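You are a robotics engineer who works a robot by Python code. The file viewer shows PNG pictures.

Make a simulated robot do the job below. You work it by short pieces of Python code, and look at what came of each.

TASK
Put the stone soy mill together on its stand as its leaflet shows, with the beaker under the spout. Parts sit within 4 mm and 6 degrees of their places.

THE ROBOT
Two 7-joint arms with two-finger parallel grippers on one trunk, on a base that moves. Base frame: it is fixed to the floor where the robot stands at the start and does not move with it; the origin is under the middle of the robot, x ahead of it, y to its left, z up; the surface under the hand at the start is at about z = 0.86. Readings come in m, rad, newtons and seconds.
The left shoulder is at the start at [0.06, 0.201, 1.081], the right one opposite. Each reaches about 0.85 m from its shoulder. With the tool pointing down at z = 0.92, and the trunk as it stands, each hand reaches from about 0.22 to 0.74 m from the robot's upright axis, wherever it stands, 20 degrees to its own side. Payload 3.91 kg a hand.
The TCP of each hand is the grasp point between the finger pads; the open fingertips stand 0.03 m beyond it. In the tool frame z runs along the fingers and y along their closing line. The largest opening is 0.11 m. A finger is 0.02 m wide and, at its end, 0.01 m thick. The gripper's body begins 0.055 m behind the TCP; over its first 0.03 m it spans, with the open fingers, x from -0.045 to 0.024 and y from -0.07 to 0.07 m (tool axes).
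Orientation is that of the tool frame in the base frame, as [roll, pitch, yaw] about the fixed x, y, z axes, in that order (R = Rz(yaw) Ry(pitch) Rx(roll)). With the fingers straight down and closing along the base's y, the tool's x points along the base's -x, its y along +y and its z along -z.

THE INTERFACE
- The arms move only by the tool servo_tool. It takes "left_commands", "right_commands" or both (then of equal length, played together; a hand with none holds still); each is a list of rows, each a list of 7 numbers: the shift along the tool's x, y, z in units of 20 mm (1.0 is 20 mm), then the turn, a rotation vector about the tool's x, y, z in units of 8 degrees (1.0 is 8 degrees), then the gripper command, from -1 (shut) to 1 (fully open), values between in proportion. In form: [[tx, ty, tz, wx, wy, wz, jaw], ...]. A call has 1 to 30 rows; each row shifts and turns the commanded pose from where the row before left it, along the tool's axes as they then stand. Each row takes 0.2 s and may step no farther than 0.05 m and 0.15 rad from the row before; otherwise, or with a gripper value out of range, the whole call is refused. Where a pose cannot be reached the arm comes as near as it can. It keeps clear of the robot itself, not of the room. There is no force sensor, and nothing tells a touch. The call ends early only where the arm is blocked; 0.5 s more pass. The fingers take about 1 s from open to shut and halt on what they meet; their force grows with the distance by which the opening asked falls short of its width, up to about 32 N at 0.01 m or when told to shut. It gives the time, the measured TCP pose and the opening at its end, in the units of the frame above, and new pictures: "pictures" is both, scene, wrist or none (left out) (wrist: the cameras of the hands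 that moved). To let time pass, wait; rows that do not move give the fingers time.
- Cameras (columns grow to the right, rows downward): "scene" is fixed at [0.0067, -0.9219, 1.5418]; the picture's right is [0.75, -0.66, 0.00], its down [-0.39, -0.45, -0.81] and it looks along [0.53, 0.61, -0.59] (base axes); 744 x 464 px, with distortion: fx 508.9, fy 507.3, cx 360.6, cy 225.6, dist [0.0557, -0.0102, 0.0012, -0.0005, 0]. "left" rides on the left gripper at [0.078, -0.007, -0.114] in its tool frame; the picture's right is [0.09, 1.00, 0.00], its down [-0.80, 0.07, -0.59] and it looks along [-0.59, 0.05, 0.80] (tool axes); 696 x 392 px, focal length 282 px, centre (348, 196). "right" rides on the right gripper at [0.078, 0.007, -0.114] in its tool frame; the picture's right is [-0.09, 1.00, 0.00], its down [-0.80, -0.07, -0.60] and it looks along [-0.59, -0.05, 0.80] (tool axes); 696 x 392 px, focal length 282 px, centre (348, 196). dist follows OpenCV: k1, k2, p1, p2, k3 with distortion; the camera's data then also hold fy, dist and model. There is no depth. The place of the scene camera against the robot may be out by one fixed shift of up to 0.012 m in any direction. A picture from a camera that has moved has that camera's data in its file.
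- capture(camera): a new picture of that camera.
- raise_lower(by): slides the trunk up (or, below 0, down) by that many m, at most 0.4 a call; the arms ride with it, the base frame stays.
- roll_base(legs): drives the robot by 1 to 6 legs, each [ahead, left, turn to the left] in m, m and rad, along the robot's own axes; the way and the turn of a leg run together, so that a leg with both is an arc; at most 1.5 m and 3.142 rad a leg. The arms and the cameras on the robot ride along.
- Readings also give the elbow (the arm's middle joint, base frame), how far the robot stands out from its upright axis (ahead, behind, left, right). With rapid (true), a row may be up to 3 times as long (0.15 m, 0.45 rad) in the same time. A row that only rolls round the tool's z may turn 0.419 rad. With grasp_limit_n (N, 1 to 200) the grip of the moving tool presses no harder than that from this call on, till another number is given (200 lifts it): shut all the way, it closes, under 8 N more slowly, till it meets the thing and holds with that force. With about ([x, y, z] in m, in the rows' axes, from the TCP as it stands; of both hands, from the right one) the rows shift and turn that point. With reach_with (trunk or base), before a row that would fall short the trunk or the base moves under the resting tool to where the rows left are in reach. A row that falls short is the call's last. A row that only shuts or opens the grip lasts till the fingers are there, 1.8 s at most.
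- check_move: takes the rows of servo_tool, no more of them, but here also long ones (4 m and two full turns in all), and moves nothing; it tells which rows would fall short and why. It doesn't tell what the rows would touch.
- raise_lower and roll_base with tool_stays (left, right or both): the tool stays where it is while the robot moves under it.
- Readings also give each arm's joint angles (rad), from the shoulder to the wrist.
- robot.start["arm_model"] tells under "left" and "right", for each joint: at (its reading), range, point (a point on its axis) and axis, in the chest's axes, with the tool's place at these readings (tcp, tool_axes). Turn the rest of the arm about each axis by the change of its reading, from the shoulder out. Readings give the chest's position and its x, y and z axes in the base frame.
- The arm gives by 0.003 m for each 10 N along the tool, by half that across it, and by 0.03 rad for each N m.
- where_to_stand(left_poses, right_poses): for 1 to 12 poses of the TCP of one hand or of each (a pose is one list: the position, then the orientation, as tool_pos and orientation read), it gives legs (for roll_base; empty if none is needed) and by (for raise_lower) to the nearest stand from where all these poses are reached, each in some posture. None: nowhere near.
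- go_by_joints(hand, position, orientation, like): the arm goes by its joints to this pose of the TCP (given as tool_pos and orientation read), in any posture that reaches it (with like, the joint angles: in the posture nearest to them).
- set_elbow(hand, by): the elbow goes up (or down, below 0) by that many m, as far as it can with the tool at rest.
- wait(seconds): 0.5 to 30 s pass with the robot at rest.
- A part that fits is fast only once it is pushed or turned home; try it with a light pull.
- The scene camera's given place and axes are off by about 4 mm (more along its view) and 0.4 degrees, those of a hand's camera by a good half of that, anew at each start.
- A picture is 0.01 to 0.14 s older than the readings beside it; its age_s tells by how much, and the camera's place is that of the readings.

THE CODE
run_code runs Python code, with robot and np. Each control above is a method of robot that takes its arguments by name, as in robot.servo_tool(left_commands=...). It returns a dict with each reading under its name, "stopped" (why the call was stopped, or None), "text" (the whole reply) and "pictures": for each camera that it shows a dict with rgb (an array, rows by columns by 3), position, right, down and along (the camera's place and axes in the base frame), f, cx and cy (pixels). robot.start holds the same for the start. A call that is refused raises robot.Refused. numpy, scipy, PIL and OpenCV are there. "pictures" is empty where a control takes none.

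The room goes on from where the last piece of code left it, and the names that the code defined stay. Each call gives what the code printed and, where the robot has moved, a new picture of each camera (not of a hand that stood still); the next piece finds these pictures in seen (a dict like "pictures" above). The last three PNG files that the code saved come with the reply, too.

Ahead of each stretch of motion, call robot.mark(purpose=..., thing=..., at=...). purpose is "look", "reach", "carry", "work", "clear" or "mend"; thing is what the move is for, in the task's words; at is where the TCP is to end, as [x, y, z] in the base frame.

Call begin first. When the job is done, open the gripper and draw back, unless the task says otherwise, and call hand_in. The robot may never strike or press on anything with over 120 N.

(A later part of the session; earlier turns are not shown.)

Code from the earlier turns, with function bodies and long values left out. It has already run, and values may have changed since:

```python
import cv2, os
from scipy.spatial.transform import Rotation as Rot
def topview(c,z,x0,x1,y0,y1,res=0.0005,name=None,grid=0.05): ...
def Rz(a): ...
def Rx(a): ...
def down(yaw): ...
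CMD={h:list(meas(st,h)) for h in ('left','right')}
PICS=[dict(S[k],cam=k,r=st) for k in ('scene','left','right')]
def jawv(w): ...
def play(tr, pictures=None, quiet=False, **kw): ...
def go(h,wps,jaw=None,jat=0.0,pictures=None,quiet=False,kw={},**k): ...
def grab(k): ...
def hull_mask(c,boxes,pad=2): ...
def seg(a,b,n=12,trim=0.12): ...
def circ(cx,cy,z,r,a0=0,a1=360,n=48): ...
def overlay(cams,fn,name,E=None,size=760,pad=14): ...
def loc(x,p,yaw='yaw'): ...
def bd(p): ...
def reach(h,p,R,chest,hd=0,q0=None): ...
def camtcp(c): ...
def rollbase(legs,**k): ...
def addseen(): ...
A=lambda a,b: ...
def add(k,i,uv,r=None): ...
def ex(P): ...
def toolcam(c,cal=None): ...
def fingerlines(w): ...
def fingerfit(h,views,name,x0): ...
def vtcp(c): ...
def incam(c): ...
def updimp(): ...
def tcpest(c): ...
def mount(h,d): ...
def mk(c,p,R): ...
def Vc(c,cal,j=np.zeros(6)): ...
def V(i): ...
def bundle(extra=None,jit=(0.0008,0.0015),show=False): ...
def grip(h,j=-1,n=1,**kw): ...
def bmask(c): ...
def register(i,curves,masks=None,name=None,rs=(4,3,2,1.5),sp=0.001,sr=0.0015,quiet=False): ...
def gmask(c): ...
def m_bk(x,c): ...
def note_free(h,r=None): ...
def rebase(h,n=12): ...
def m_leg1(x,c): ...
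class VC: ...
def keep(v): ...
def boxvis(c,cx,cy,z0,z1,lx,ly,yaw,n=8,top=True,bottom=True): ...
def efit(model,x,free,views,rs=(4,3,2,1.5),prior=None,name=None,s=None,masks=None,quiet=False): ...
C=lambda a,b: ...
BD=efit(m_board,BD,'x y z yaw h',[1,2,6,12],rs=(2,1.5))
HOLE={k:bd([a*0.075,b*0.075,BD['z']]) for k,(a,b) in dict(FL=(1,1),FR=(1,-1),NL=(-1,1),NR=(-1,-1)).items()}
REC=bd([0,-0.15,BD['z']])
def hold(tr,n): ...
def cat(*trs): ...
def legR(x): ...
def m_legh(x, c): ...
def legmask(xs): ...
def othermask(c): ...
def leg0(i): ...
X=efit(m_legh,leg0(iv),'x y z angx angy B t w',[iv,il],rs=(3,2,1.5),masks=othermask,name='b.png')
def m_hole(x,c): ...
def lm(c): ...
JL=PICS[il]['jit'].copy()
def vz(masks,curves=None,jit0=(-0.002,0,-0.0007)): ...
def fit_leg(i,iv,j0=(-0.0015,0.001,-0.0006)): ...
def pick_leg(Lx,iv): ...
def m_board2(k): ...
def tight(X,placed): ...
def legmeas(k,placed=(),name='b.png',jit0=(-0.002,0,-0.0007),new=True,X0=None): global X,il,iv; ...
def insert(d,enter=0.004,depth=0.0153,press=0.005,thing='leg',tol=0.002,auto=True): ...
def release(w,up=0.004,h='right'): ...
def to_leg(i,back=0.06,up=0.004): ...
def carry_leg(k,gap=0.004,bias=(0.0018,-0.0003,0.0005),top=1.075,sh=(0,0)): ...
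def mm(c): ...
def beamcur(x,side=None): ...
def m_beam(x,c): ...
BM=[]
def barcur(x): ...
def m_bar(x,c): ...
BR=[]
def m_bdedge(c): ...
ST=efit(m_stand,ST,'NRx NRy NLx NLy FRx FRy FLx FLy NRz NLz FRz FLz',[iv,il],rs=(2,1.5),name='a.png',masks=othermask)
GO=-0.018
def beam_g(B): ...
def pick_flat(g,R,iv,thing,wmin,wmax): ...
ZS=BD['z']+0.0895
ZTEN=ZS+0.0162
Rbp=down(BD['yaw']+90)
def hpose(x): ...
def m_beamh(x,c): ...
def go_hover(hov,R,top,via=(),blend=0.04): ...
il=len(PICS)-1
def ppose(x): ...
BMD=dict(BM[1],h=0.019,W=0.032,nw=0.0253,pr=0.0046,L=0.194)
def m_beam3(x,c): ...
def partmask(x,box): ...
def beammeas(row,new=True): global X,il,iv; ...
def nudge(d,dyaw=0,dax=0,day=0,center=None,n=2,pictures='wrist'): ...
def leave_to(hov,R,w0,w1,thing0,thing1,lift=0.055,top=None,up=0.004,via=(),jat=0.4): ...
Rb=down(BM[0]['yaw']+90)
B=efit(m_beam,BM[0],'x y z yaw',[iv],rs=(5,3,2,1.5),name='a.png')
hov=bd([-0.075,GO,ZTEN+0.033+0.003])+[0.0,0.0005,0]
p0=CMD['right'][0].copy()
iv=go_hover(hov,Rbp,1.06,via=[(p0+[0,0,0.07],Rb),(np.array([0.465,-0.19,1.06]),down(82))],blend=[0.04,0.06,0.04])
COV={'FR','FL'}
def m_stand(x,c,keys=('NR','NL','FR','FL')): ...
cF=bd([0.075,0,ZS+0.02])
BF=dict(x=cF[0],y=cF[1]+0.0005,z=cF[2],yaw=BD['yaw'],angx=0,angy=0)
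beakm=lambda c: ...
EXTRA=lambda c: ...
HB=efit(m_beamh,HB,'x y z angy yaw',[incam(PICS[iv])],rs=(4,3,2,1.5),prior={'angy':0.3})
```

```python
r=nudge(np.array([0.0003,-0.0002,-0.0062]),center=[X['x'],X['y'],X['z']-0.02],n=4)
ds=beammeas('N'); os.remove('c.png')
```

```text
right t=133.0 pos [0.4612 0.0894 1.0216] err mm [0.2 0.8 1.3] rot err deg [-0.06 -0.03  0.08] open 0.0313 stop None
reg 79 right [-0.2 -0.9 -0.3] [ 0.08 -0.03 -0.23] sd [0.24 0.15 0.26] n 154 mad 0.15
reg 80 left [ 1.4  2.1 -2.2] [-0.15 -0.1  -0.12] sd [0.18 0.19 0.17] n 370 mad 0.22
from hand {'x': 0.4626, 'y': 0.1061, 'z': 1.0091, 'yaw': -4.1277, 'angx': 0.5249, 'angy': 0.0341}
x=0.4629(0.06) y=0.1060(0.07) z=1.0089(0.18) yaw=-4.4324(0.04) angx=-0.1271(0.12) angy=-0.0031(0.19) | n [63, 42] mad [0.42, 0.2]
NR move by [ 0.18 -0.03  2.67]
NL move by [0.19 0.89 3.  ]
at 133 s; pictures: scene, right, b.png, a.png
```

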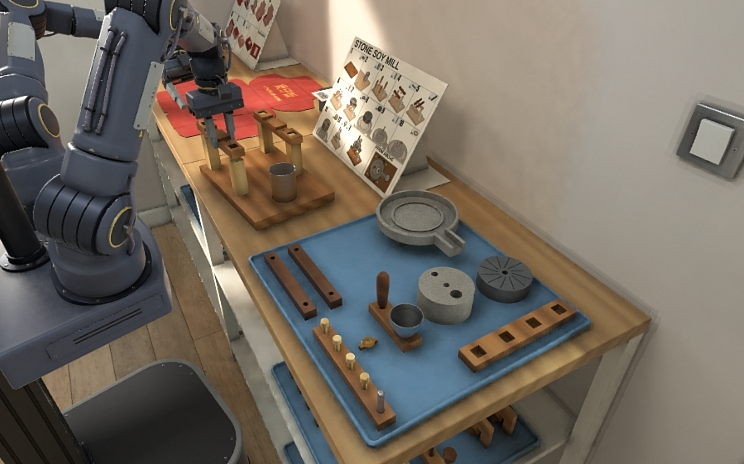

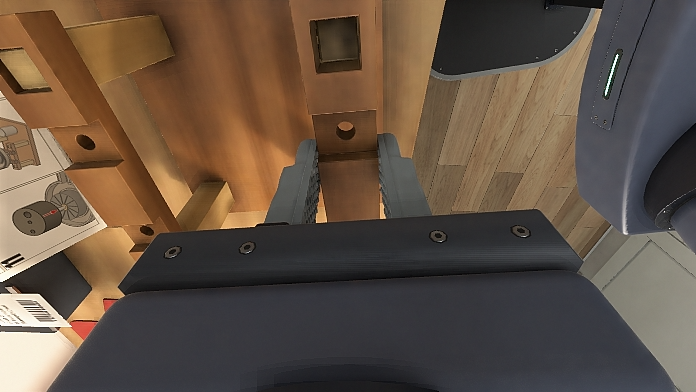

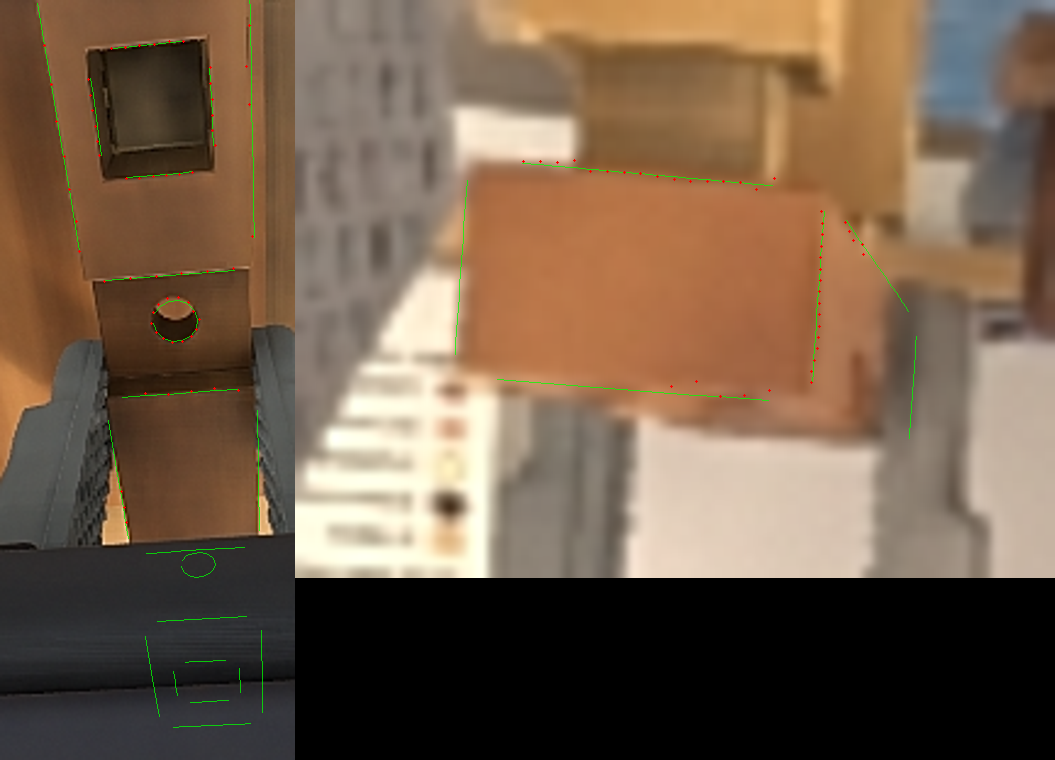

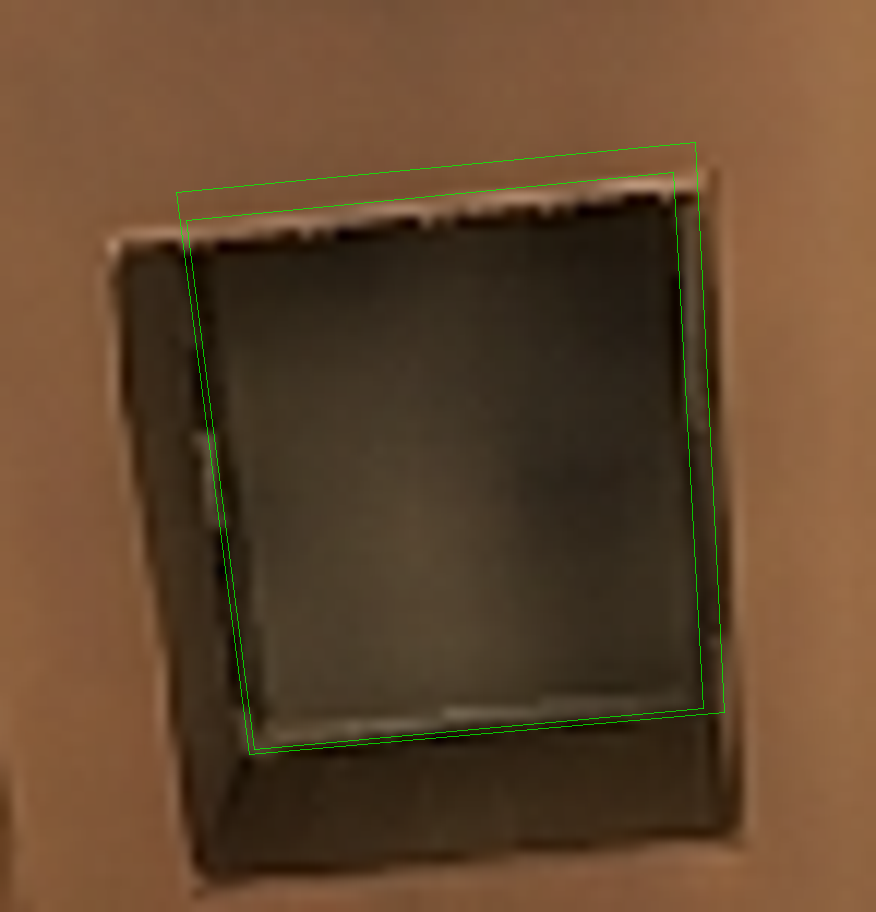

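```python
robot.mark(purpose='work',thing='beam',at=bd([-0.075,GO,ZS+0.032]).tolist())
p0,R0=CMD['right'][0].copy(),CMD['right'][1].copy()
r=go('right',[(p0+[0.0002,0.0002,-0.0133-0.0045],R0)],v=0.006,pictures='wrist')
COV|={'NR','NL'}
ds=beammeas('N'); os.remove('c.png'); os.remove('a.png'); print('beam bottom above shoulder',X['z']-0.02-ZS, bd([-0.075,0,0]))
BN=dict(X)
BF=efit(m_beam3,BF,'x y z yaw',[iv,il],rs=(3,2,1.5),masks=lambda c:othermask(c)|partmask(BN,(-.016,.016,-.097,.097,-.02,0))(c),name='a.png'); print(cF)
```

```text
right t=134.2 pos [0.462  0.0895 1.0088] err mm [0.8 0.7 6.3] rot err deg [ 0.05 -0.1   0.08] open 0.0313 stop None
reg 81 right [-0.2 -0.7 -1.2] [ 0.14 -0.07 -0.23] sd [0.22 0.16 0.27] n 151 mad 0.19
reg 82 left [ 1.3  1.9 -2.1] [-0.08 -0.13 -0.07] sd [0.19 0.2  0.19] n 360 mad 0.22
from hand {'x': 0.4628, 'y': 0.1062, 'z': 0.9956, 'yaw': -4.0581, 'angx': 0.6545, 'angy': -0.128}
x=0.4632(0.06) y=0.1060(0.08) z=0.9957(0.18) yaw=-4.4309(0.04) angx=0.3478(0.12) angy=-0.1677(0.19) | n [60, 42] mad [0.4, 0.1]
NR move by [-0.21 -0.18 16.54]
NL move by [-0.2   0.75 15.63]
beam bottom above shoulder 0.0001161290082284383 [0.4633 0.1063 0.    ]
x=0.6128(0.09) y=0.0951(0.07) z=0.9953(0.10) yaw=-4.9216(0.06) | n [57, 92] mad [0.18, 0.41]
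[0.6129 0.095  0.9955]
at 134 s; pictures: scene, right, b.png, a.png
```

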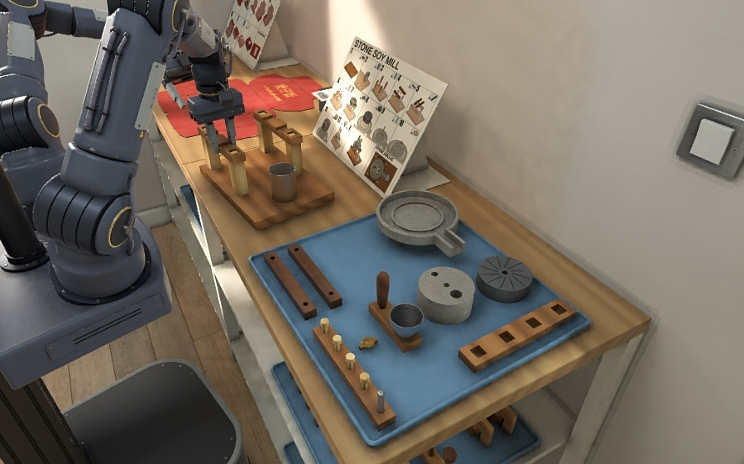

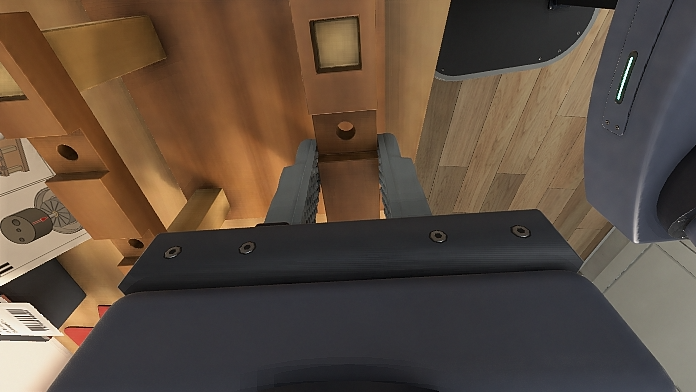

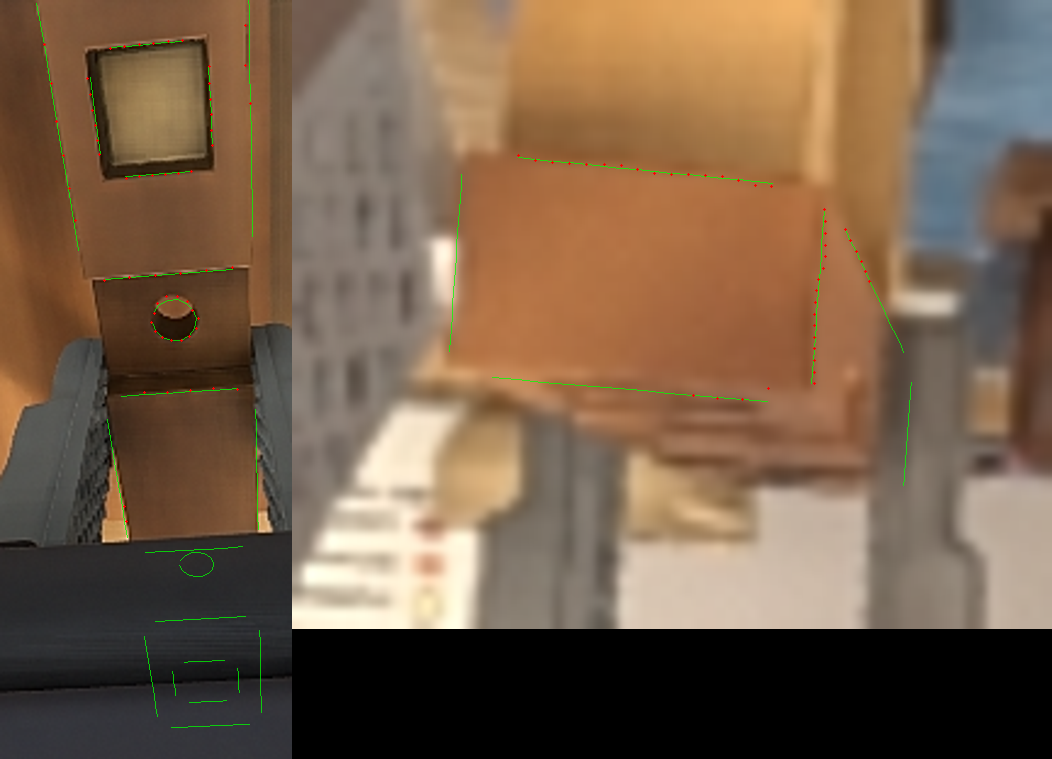

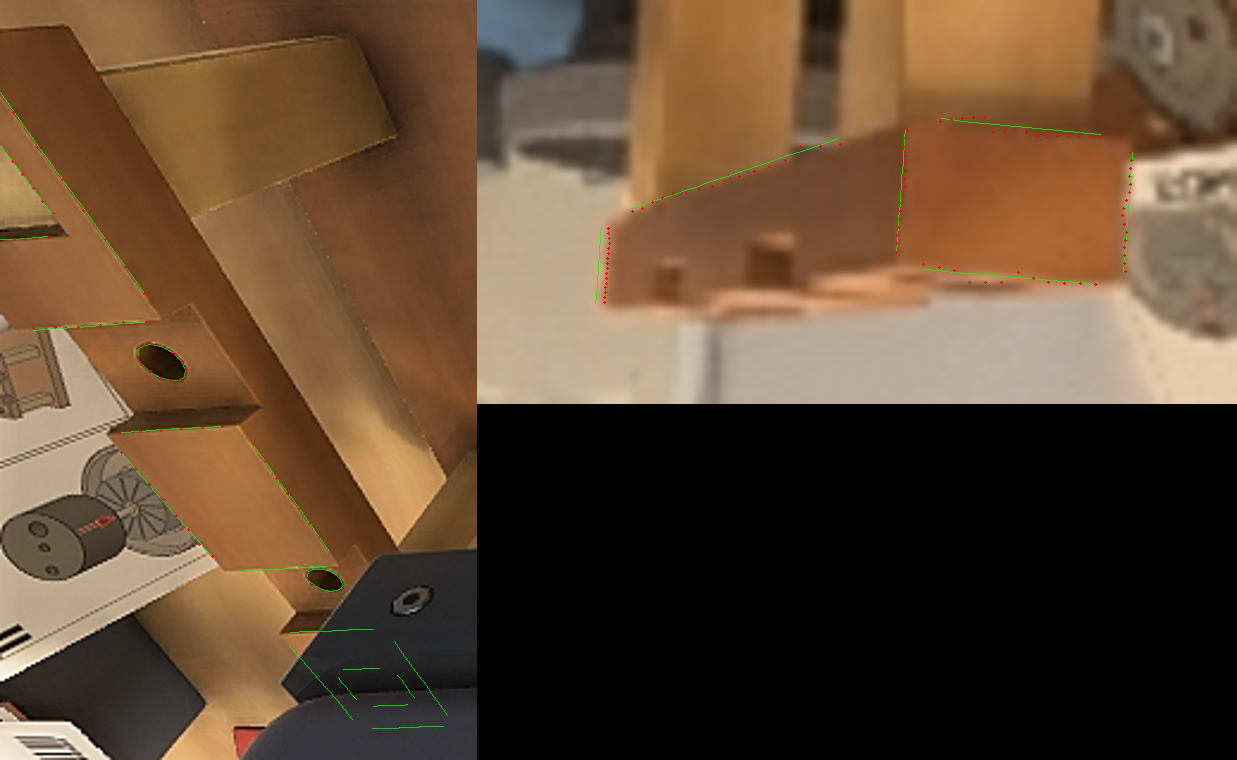

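```python
rebase('right')
Rb=down(BR[1]['yaw']+90); hov=beam_g(BR[1])+[0,0,0.045]
iv=leave_to(hov,Rb,0.048,0.041,'beam','cross bar',via=[([0.44,-0.15,1.06],down(82))])
B=efit(m_bar,BR[1],'x y z yaw',[iv],rs=(5,3,2,1.5),name='a.png',prior={'z':0.001})
topview(V(iv),0.872,0.30,0.46,-0.42,-0.2,0.0002,'b.png',grid=0.02)
```

```text
rebase right [ 1.4  0.4 -0.1] [ 0.05 -0.04 -0.14] resid [[0.7, -1.3, -0.2], [-0.2, -0.5, -0.0], [0.7, 0.3, 1.2], [-0.2, 0.8, -0.6]]
open 0.0483
right t=139.2 pos [ 0.4161 -0.3237  0.9405] err mm [-1.4 -1.3 -0.7] rot err deg [-0.06  0.34  0.23] open 0.0412 stop None
x=0.4193(0.08) y=-0.3032(0.13) z=0.8841(0.70) yaw=-9.9324(0.08) | n [42] mad [0.23]
at 139 s; pictures: scene, right, a.png, b.png
```

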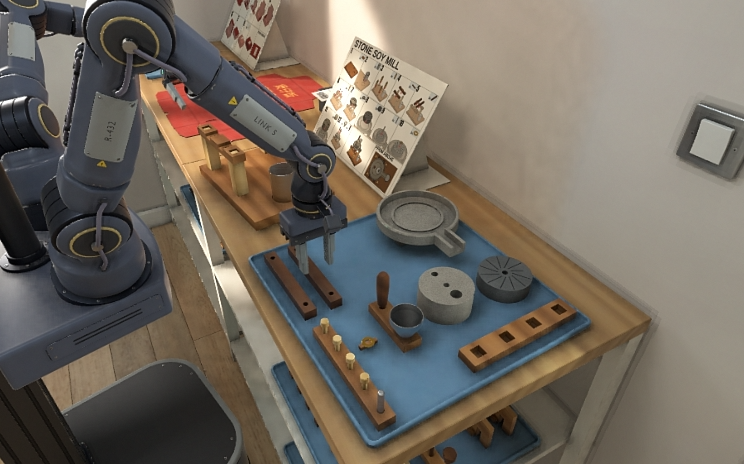

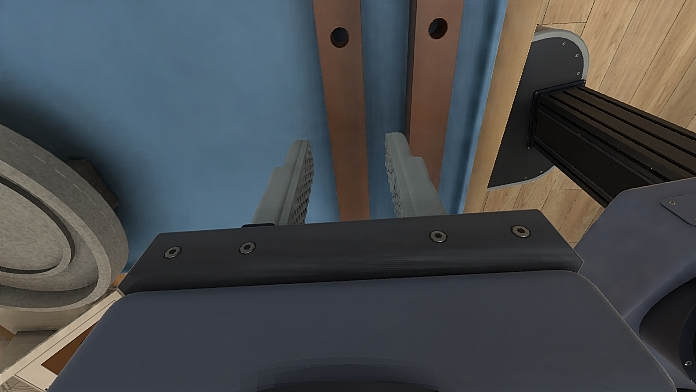

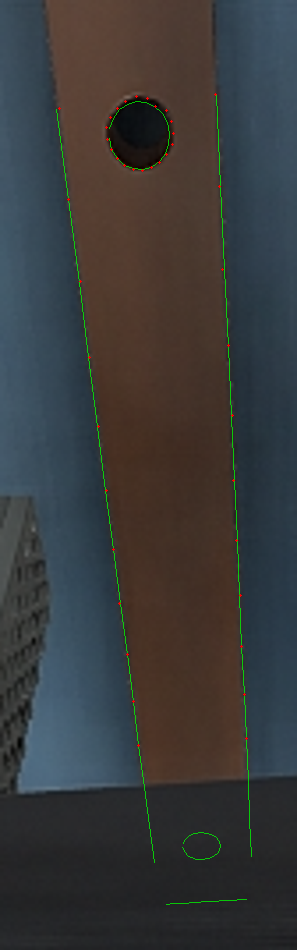

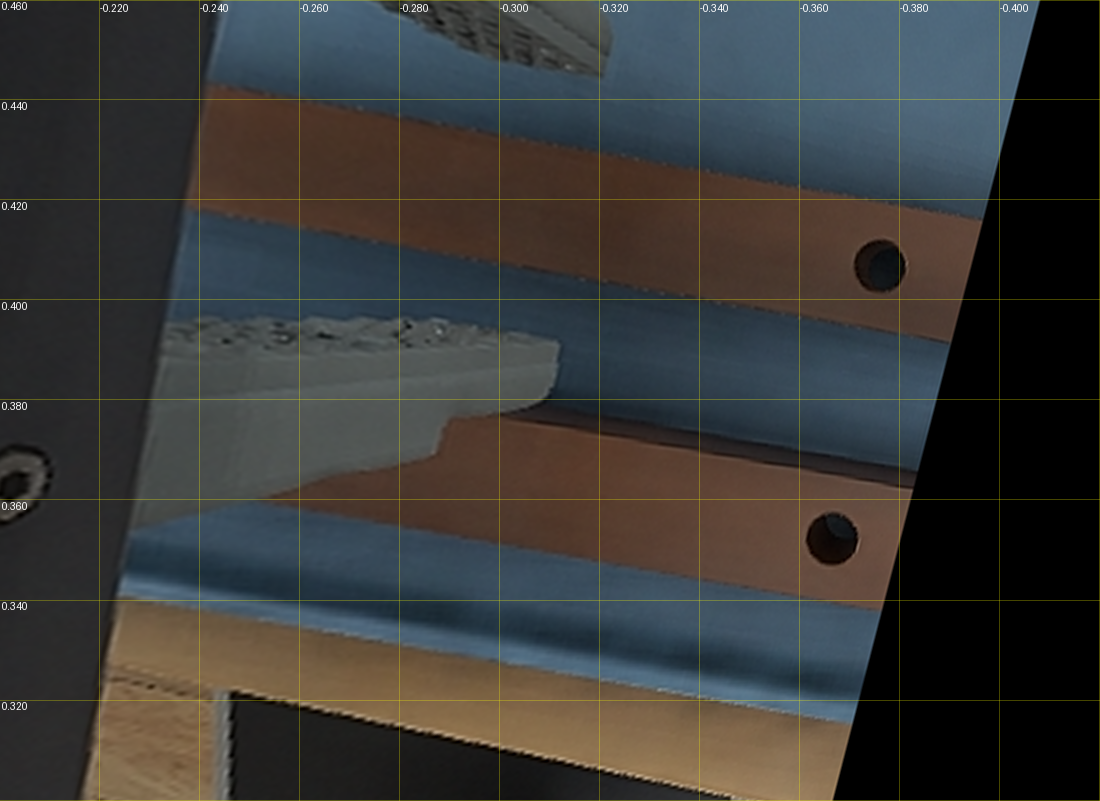

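```python
BN.update(angx=0,angy=0,z=0.9956); BF.update(yaw=-4.55,z=0.9956); ZB=0.9956
def carry_bar(s):
    n0=loc(BN,[0,s*0.035,0]); f0=loc(BF,[0,s*0.035,0]); yw=np.degrees(np.arctan2(*(f0-n0)[1::-1])); print('yaw',yw,np.linalg.norm(f0-n0))
    hov=(n0+f0)/2+Rz(yw)@[GO,0,0]+[0,0,ZB+0.003+0.032]
    robot.mark(purpose='carry',thing='cross bar',at=hov.tolist())
    p0,R0=CMD['right'][0].copy(),CMD['right'][1].copy()
    return go_hover(hov,down(yw),1.065,via=[(p0+[0,0,0.08],R0),(np.array([0.46,-0.17,1.065]),down(45))],blend=[0.04,0.08,0.04])
pick_flat(beam_g(B),Rb,iv,'cross bar',0.02,0.026)
iv=carry_bar(-1)
BRD=dict(BR[1],W=0.024,L=0.1895,pr=0.0046)
def m_barh(x,c):
    o,R=hpose(x); return [o+p@R.T for p in barcur(BRD)]
HR=efit(m_barh,dict(x=GO,y=0,z=0.012,angx=0,angy=0,yaw=-0.2),'x y z yaw',[incam(PICS[iv])],rs=(4,3,2,1.5),prior={'z':0.0007})
def m_beamtop(x): 
    o,R=ppose(x); return [o+p@R.T for p in beamcur(BMD)]
def m_beamside(x,c):
    o,R=ppose(x); cc=dict(position=R.T@(c['position']-o)); cur=boxvis(cc,0,0,-0.02,0,0.032,0.194,0,n=16,top=False); cur.append(seg([-0.016,0.097,0],[0.016,0.097,0],12))
    return [o+p@R.T for p in cur]
def m_bar3(x,c):
    o,R=ppose(x)
    if c['cam']=='right': cur=barcur(BRD)
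    else:
        cc=dict(position=R.T@(c['position']-o)); cur=boxvis(cc,0,0,-0.02,0,0.024,0.1895,0,n=24,top='vis')
    return [o+p@R.T for p in cur]
BARS=[]
def barmeas(s,new=True):
    global iv,il,X
    if new: iv=len(PICS)-1; assert PICS[iv]['cam']=='right'; grab('left'); il=len(PICS)-1
    PICS[iv]['jit']=np.zeros(6); PICS[il]['jit']=JL.copy()
    def X0():
        p,R=vtcp(V(iv)); o,Rh=hpose(HR); e=Rot.from_matrix(R@Rh).as_euler('ZXY',degrees=True); q=p+R@o
        return dict(x=q[0],y=q[1],z=q[2],yaw=e[0],angx=e[1],angy=e[2])
    pm=partmask(X0(),(-.012,.012,-.095,.095,-.02,0))
    def mk_(c):
        m=pm(c)|othermask(c)
        for b in BARS: m|=partmask(b,(-.012,.012,-.095,.095,-.02,0))(c)
        return m
    register(iv,lambda c:m_beamtop(BN)+m_beamtop(BF),mk_,sp=0.002,sr=0.002,rs=(5,3,2,1.5),name='c.png')
    register(il,lambda c:m_bdedge(c)+m_stand(ST,c)+m_beamside(BN,c)+m_beamside(BF,c),othermask,sp=0.002,sr=0.003,rs=(3,2,1.5))
    x0=X0(); print('from hand',{k:round(float(v),4) for k,v in x0.items()})
    X=efit(m_bar3,x0,'x y z yaw angx angy',[iv,il],rs=(3,2,1.5),masks=othermask,name='b.png',prior={'angy':0.2,'angx':0.5,'yaw':0.3})
    o,R=ppose(X); ds=[]
    for e,k in ((-1,BN),(1,BF)):
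        d=loc(k,[0,s*0.035,ZB])-(o+R@[0,e*0.075,-0.02]); ds.append(d); print(e,'move by',(d*1e3).round(2))
    overlay([V(iv)],lambda c:[circ(*loc(BN,[0,s*0.035,0])[:2],ZB-0.008,0.0046)]+[o+p@R.T for p in [circ(0,-0.075,-0.02,0.0046),circ(0,-0.075,0,0.0046)]],'a.png',pad=28)
    return ds
grab('left'); il=len(PICS)-1
ds=barmeas(-1,new=False)
```

```text
off [0.0021 0.0016 0.0013]
right t=141.0 pos [ 0.4172 -0.3211  0.897 ] err mm [-1.1 -1.8 -0.4] rot err deg [0.02 0.09 0.29] open 0.0228 stop None
yaw -4.18408620540413 0.1499229125893273
right t=145.8 pos [0.5159 0.0671 1.0309] err mm [-1.4  0.1  0.3] rot err deg [-0.1  -0.05  0.14] open 0.0228 stop None
x=-0.0178(0.12) y=-0.0004(0.35) z=0.0124(0.58) yaw=0.5479(0.30) | n [28] mad [0.29]
reg 84 right [-1.6  0.1  0.1] [ 0.05 -0.01 -0.32] sd [0.08 0.09 0.15] n 112 mad 0.36
reg 85 left [ 0.4  1.6 -2.8] [-0.16 -0.17 -0.02] sd [0.15 0.16 0.14] n 537 mad 0.26
from hand {'x': 0.5315, 'y': 0.0651, 'z': 1.0183, 'yaw': -94.9562, 'angx': 0.0422, 'angy': 0.0118}
x=0.5315(0.06) y=0.0652(0.17) z=1.0179(0.11) yaw=-94.8844(0.14) angx=0.0902(0.12) angy=0.0183(0.20) | n [28, 84] mad [0.32, 0.13]
-1 move by [ 3.66 -0.49 -2.22]
1 move by [ 3.73  1.34 -2.46]
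at 146 s; pictures: scene, right, c.png, b.png, a.png
```

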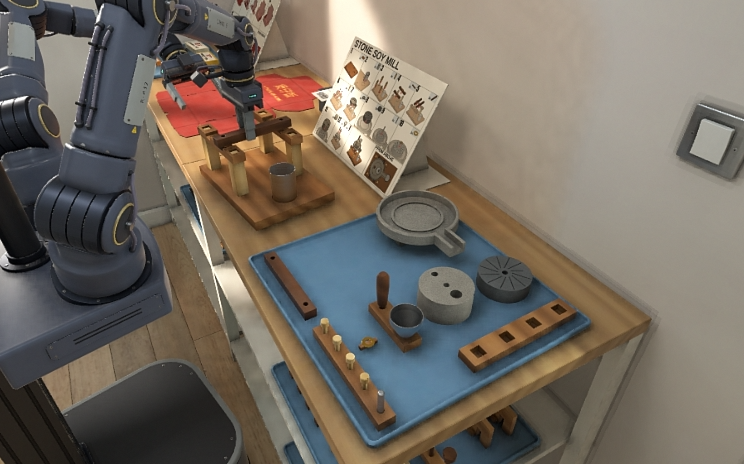

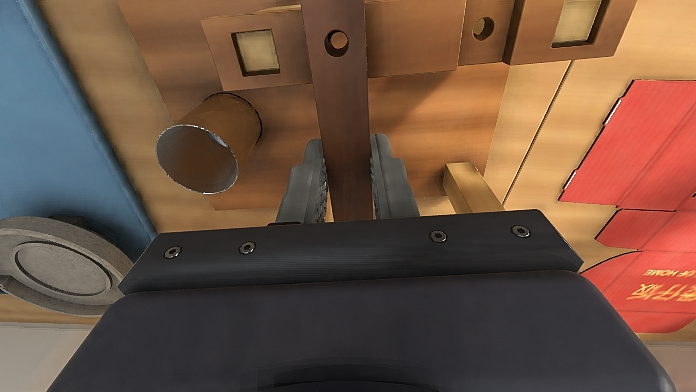

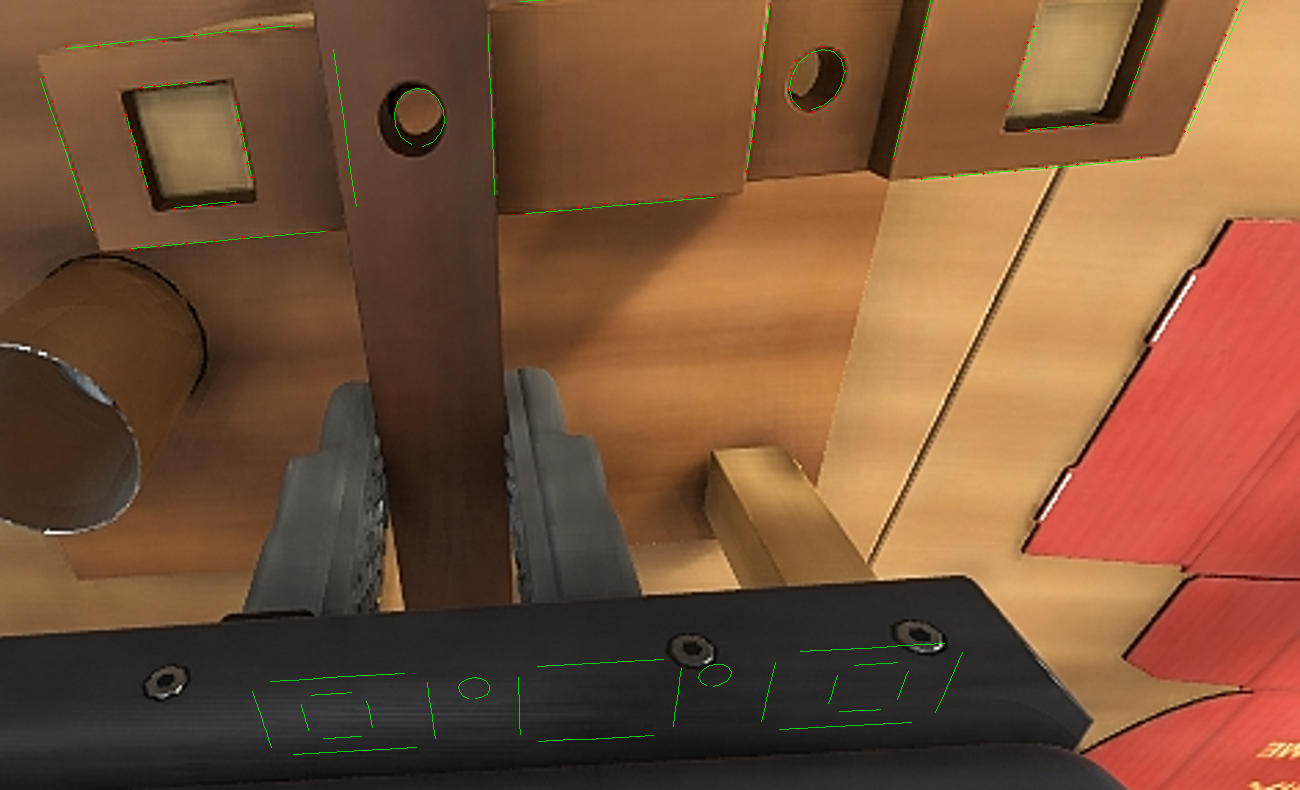

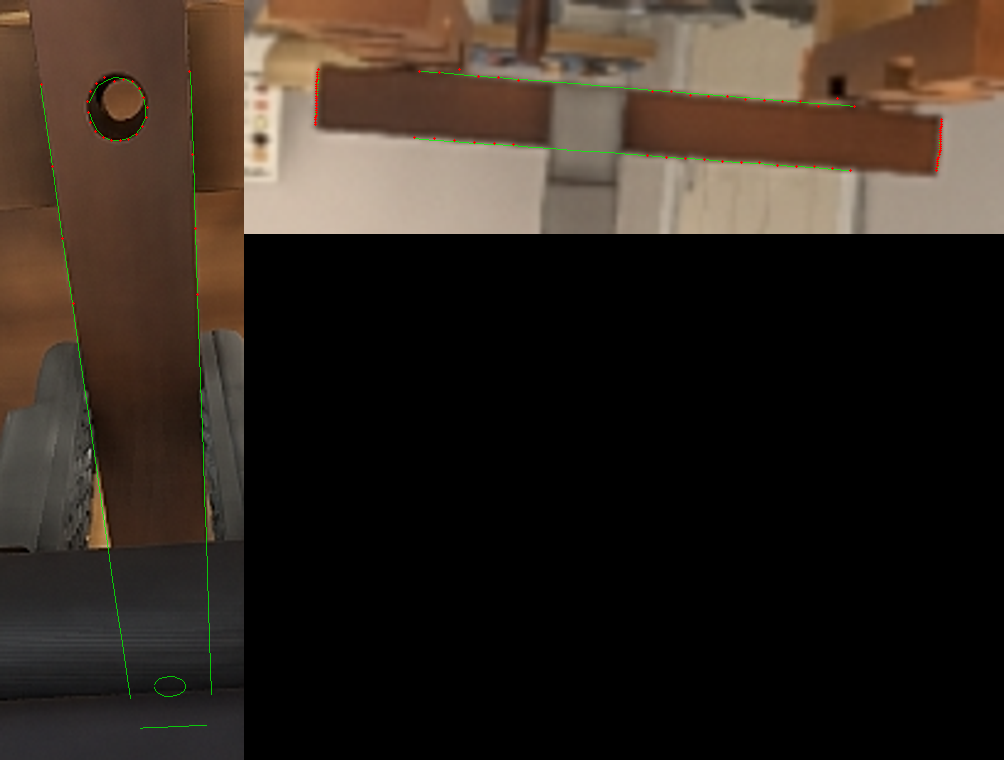

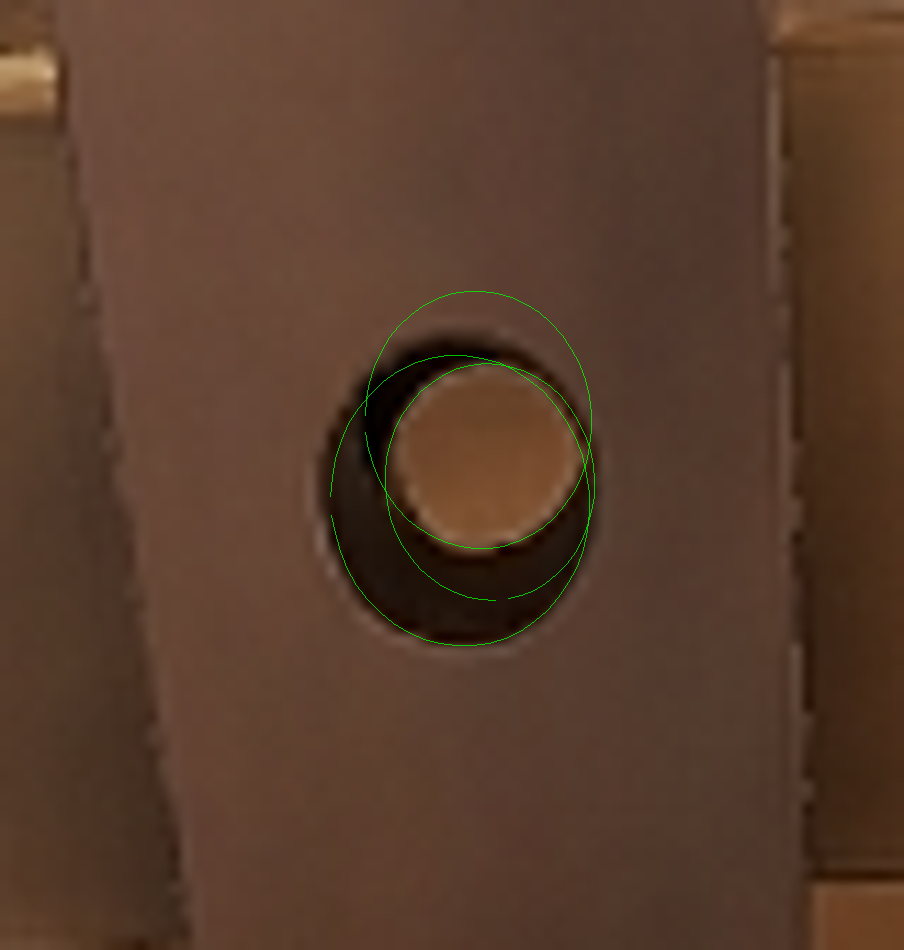

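```python
def barcur(x):
    W,L=x['W'],x['L']
    return [seg([s*W/2,-0.09,0],[s*W/2,0.06,0],70,0) for s in (1,-1)]+[circ(0,-0.075,0,x['pr'],n=30)]
def m_barh(x,c):
    o,R=hpose(x); return [o+p@R.T for p in barcur(dict(BRD,pr=x['pr'],W=x['W']))]
def fitbarh():
    global HR
    c=incam(PICS[iv]); c['r']=dict(c['r'],right_opening=0.030)
    HR=efit(m_barh,dict(x=GO,y=0,z=0.012,angx=0,angy=0,yaw=-0.2,pr=0.0049,W=0.024),'x y z yaw pr',[c],rs=(4,3,2,1.5),prior={'z':0.0005},name='d.png')
    BRD['pr']=HR['pr']
fitbarh(); BMD['pr']=0.0048
ds=barmeas(-1,new=False); os.remove('c.png')
```

```text
x=-0.0177(0.05) y=0.0000(0.05) z=0.0135(0.25) yaw=0.1296(0.04) pr=0.0049(0.03) | n [111] mad [0.17]
reg 84 right [-1.5  0.   0.1] [ 0.05 -0.03 -0.33] sd [0.08 0.09 0.15] n 112 mad 0.31
reg 85 left [ 0.4  1.6 -2.8] [-0.16 -0.17 -0.02] sd [0.15 0.16 0.14] n 537 mad 0.26
from hand {'x': 0.5314, 'y': 0.0656, 'z': 1.0172, 'yaw': -94.5446, 'angx': 0.0603, 'angy': 0.0178}
x=0.5314(0.04) y=0.0655(0.10) z=1.0178(0.11) yaw=-94.6395(0.08) angx=0.3185(0.11) angy=0.1183(0.20) | n [80, 83] mad [0.16, 0.13]
-1 move by [ 3.73 -0.45 -1.76]
1 move by [ 3.75  0.75 -2.6 ]
at 146 s; pictures: d.png, b.png, a.png
```

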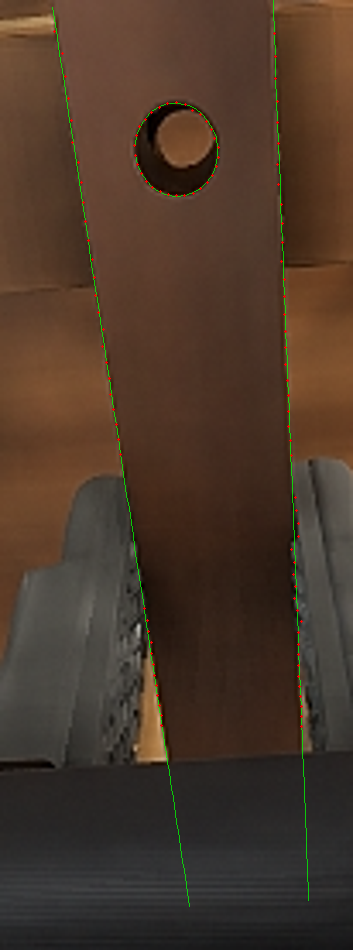

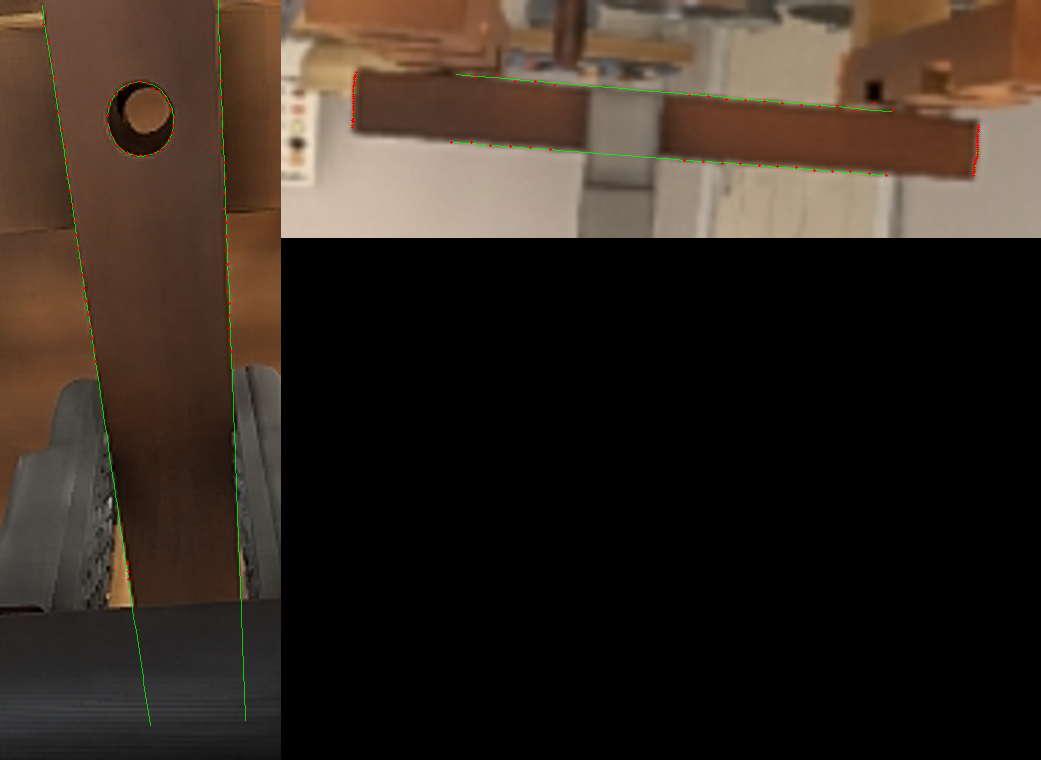

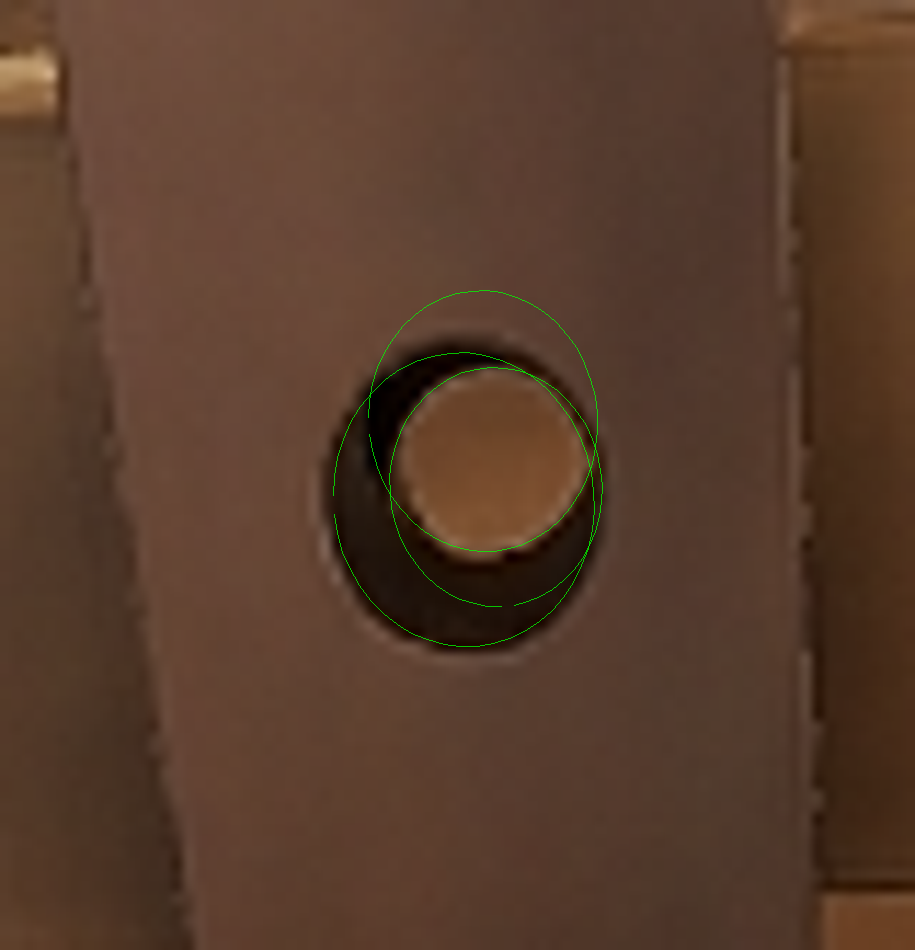

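```python
r=nudge(np.array([0.0032,0.0001,-0.0008]),dyaw=0.25,center=[X['x'],X['y'],X['z']-0.02])
ds=barmeas(-1); os.remove('c.png'); os.remove('b.png')
```

```text
right t=146.4 pos [0.5188 0.0671 1.0302] err mm [-1.7  0.1  0.4] rot err deg [-0.1  -0.05 -0.11] open 0.0228 stop None
reg 86 right [-1.3 -0.2 -0.5] [ 0.05 -0.03 -0.38] sd [0.08 0.09 0.15] n 103 mad 0.29
reg 87 left [ 0.4  1.6 -2.7] [-0.18 -0.17 -0.02] sd [0.13 0.15 0.13] n 545 mad 0.24
from hand {'x': 0.5349, 'y': 0.0652, 'z': 1.0162, 'yaw': -94.5816, 'angx': 0.1038, 'angy': 0.076}
x=0.5349(0.04) y=0.0651(0.09) z=1.0169(0.12) yaw=-94.6637(0.07) angx=0.3687(0.12) angy=0.1634(0.20) | n [80, 84] mad [0.2, 0.12]
-1 move by [ 0.22 -0.16 -0.79]
1 move by [ 0.24  1.1  -1.76]
at 146 s; pictures: scene, right, a.png
```

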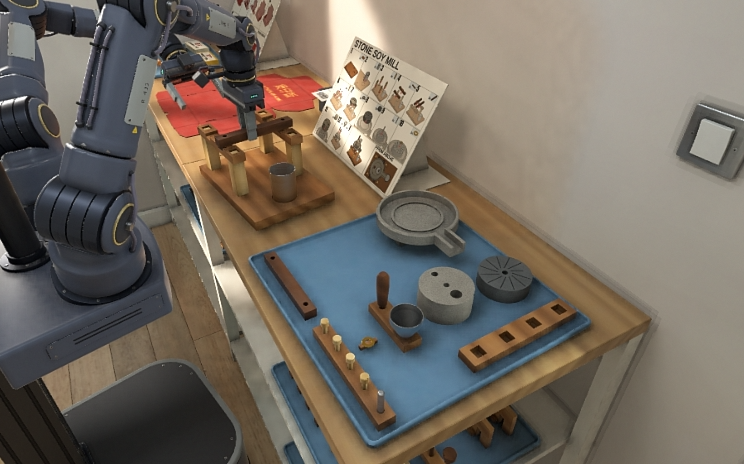

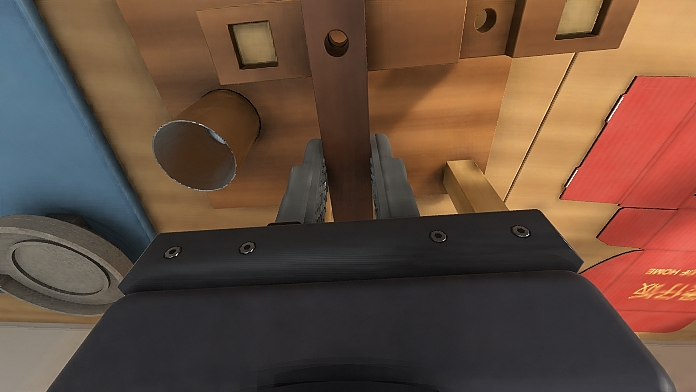

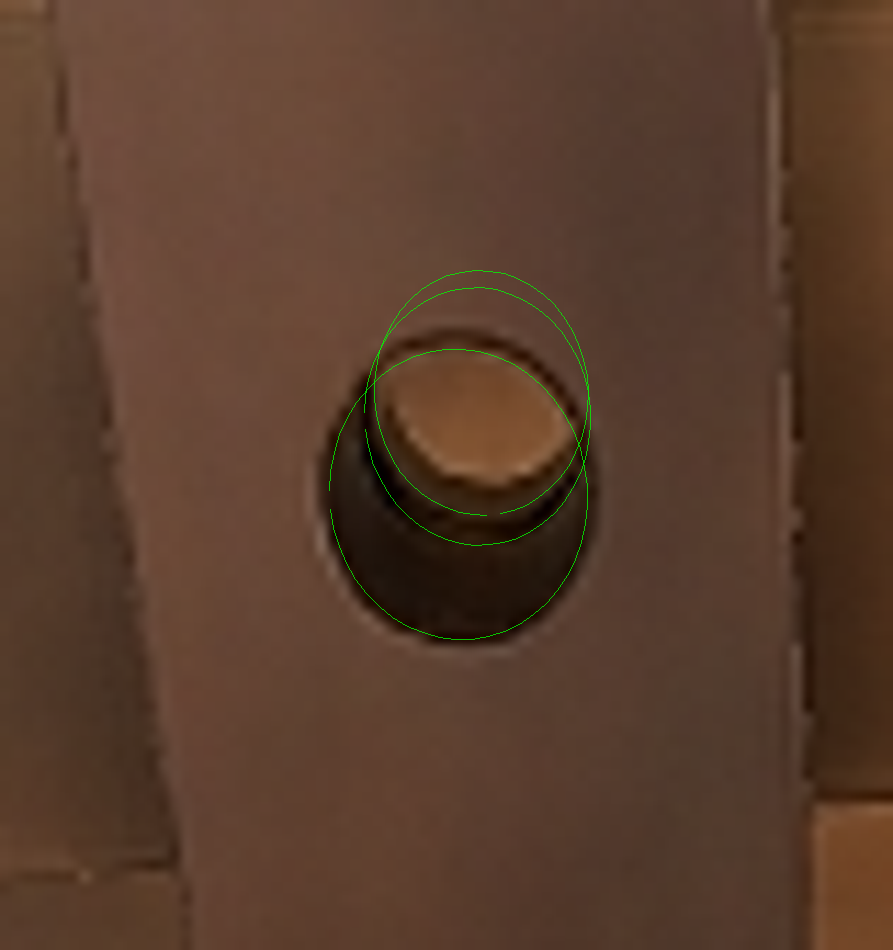

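```python
p0,R0=CMD['right'][0].copy(),CMD['right'][1].copy(); D=Rz(0.12); c=np.array([X['x'],X['y'],0])-Rz(-4.3)@[0.04,0,0]
p1=c+D@(p0-c)+[0,0.0001,0]
r=play({'right':([(p1+[0,0,-z],D@R0) for z in (0.0002,0.001,0.003,0.005)],[-1]*4)},pictures='wrist')
ds=barmeas(-1); os.remove('c.png')
```

```text
right t=147.4 pos [0.5202 0.0682 1.0272] err mm [-0.3  1.1  2.4] rot err deg [-0.2   0.07  0.34] open 0.0228 stop None
reg 88 right [-2.2 -0.6  0.7] [ 0.18 -0.04 -0.41] sd [0.08 0.1  0.16] n 103 mad 0.34
reg 89 left [ 0.5  1.5 -2.6] [-0.15 -0.17  0.04] sd [0.15 0.15 0.15] n 545 mad 0.29
from hand {'x': 0.5351, 'y': 0.0654, 'z': 1.0146, 'yaw': -94.0605, 'angx': 0.0049, 'angy': 0.1223}
x=0.5351(0.05) y=0.0652(0.09) z=1.0151(0.10) yaw=-94.2814(0.08) angx=0.3053(0.10) angy=0.2360(0.20) | n [79, 86] mad [0.17, 0.12]
-1 move by [0.08 0.29 0.9 ]
1 move by [0.02 0.55 0.1 ]
at 147 s; pictures: scene, b.png, a.png
```

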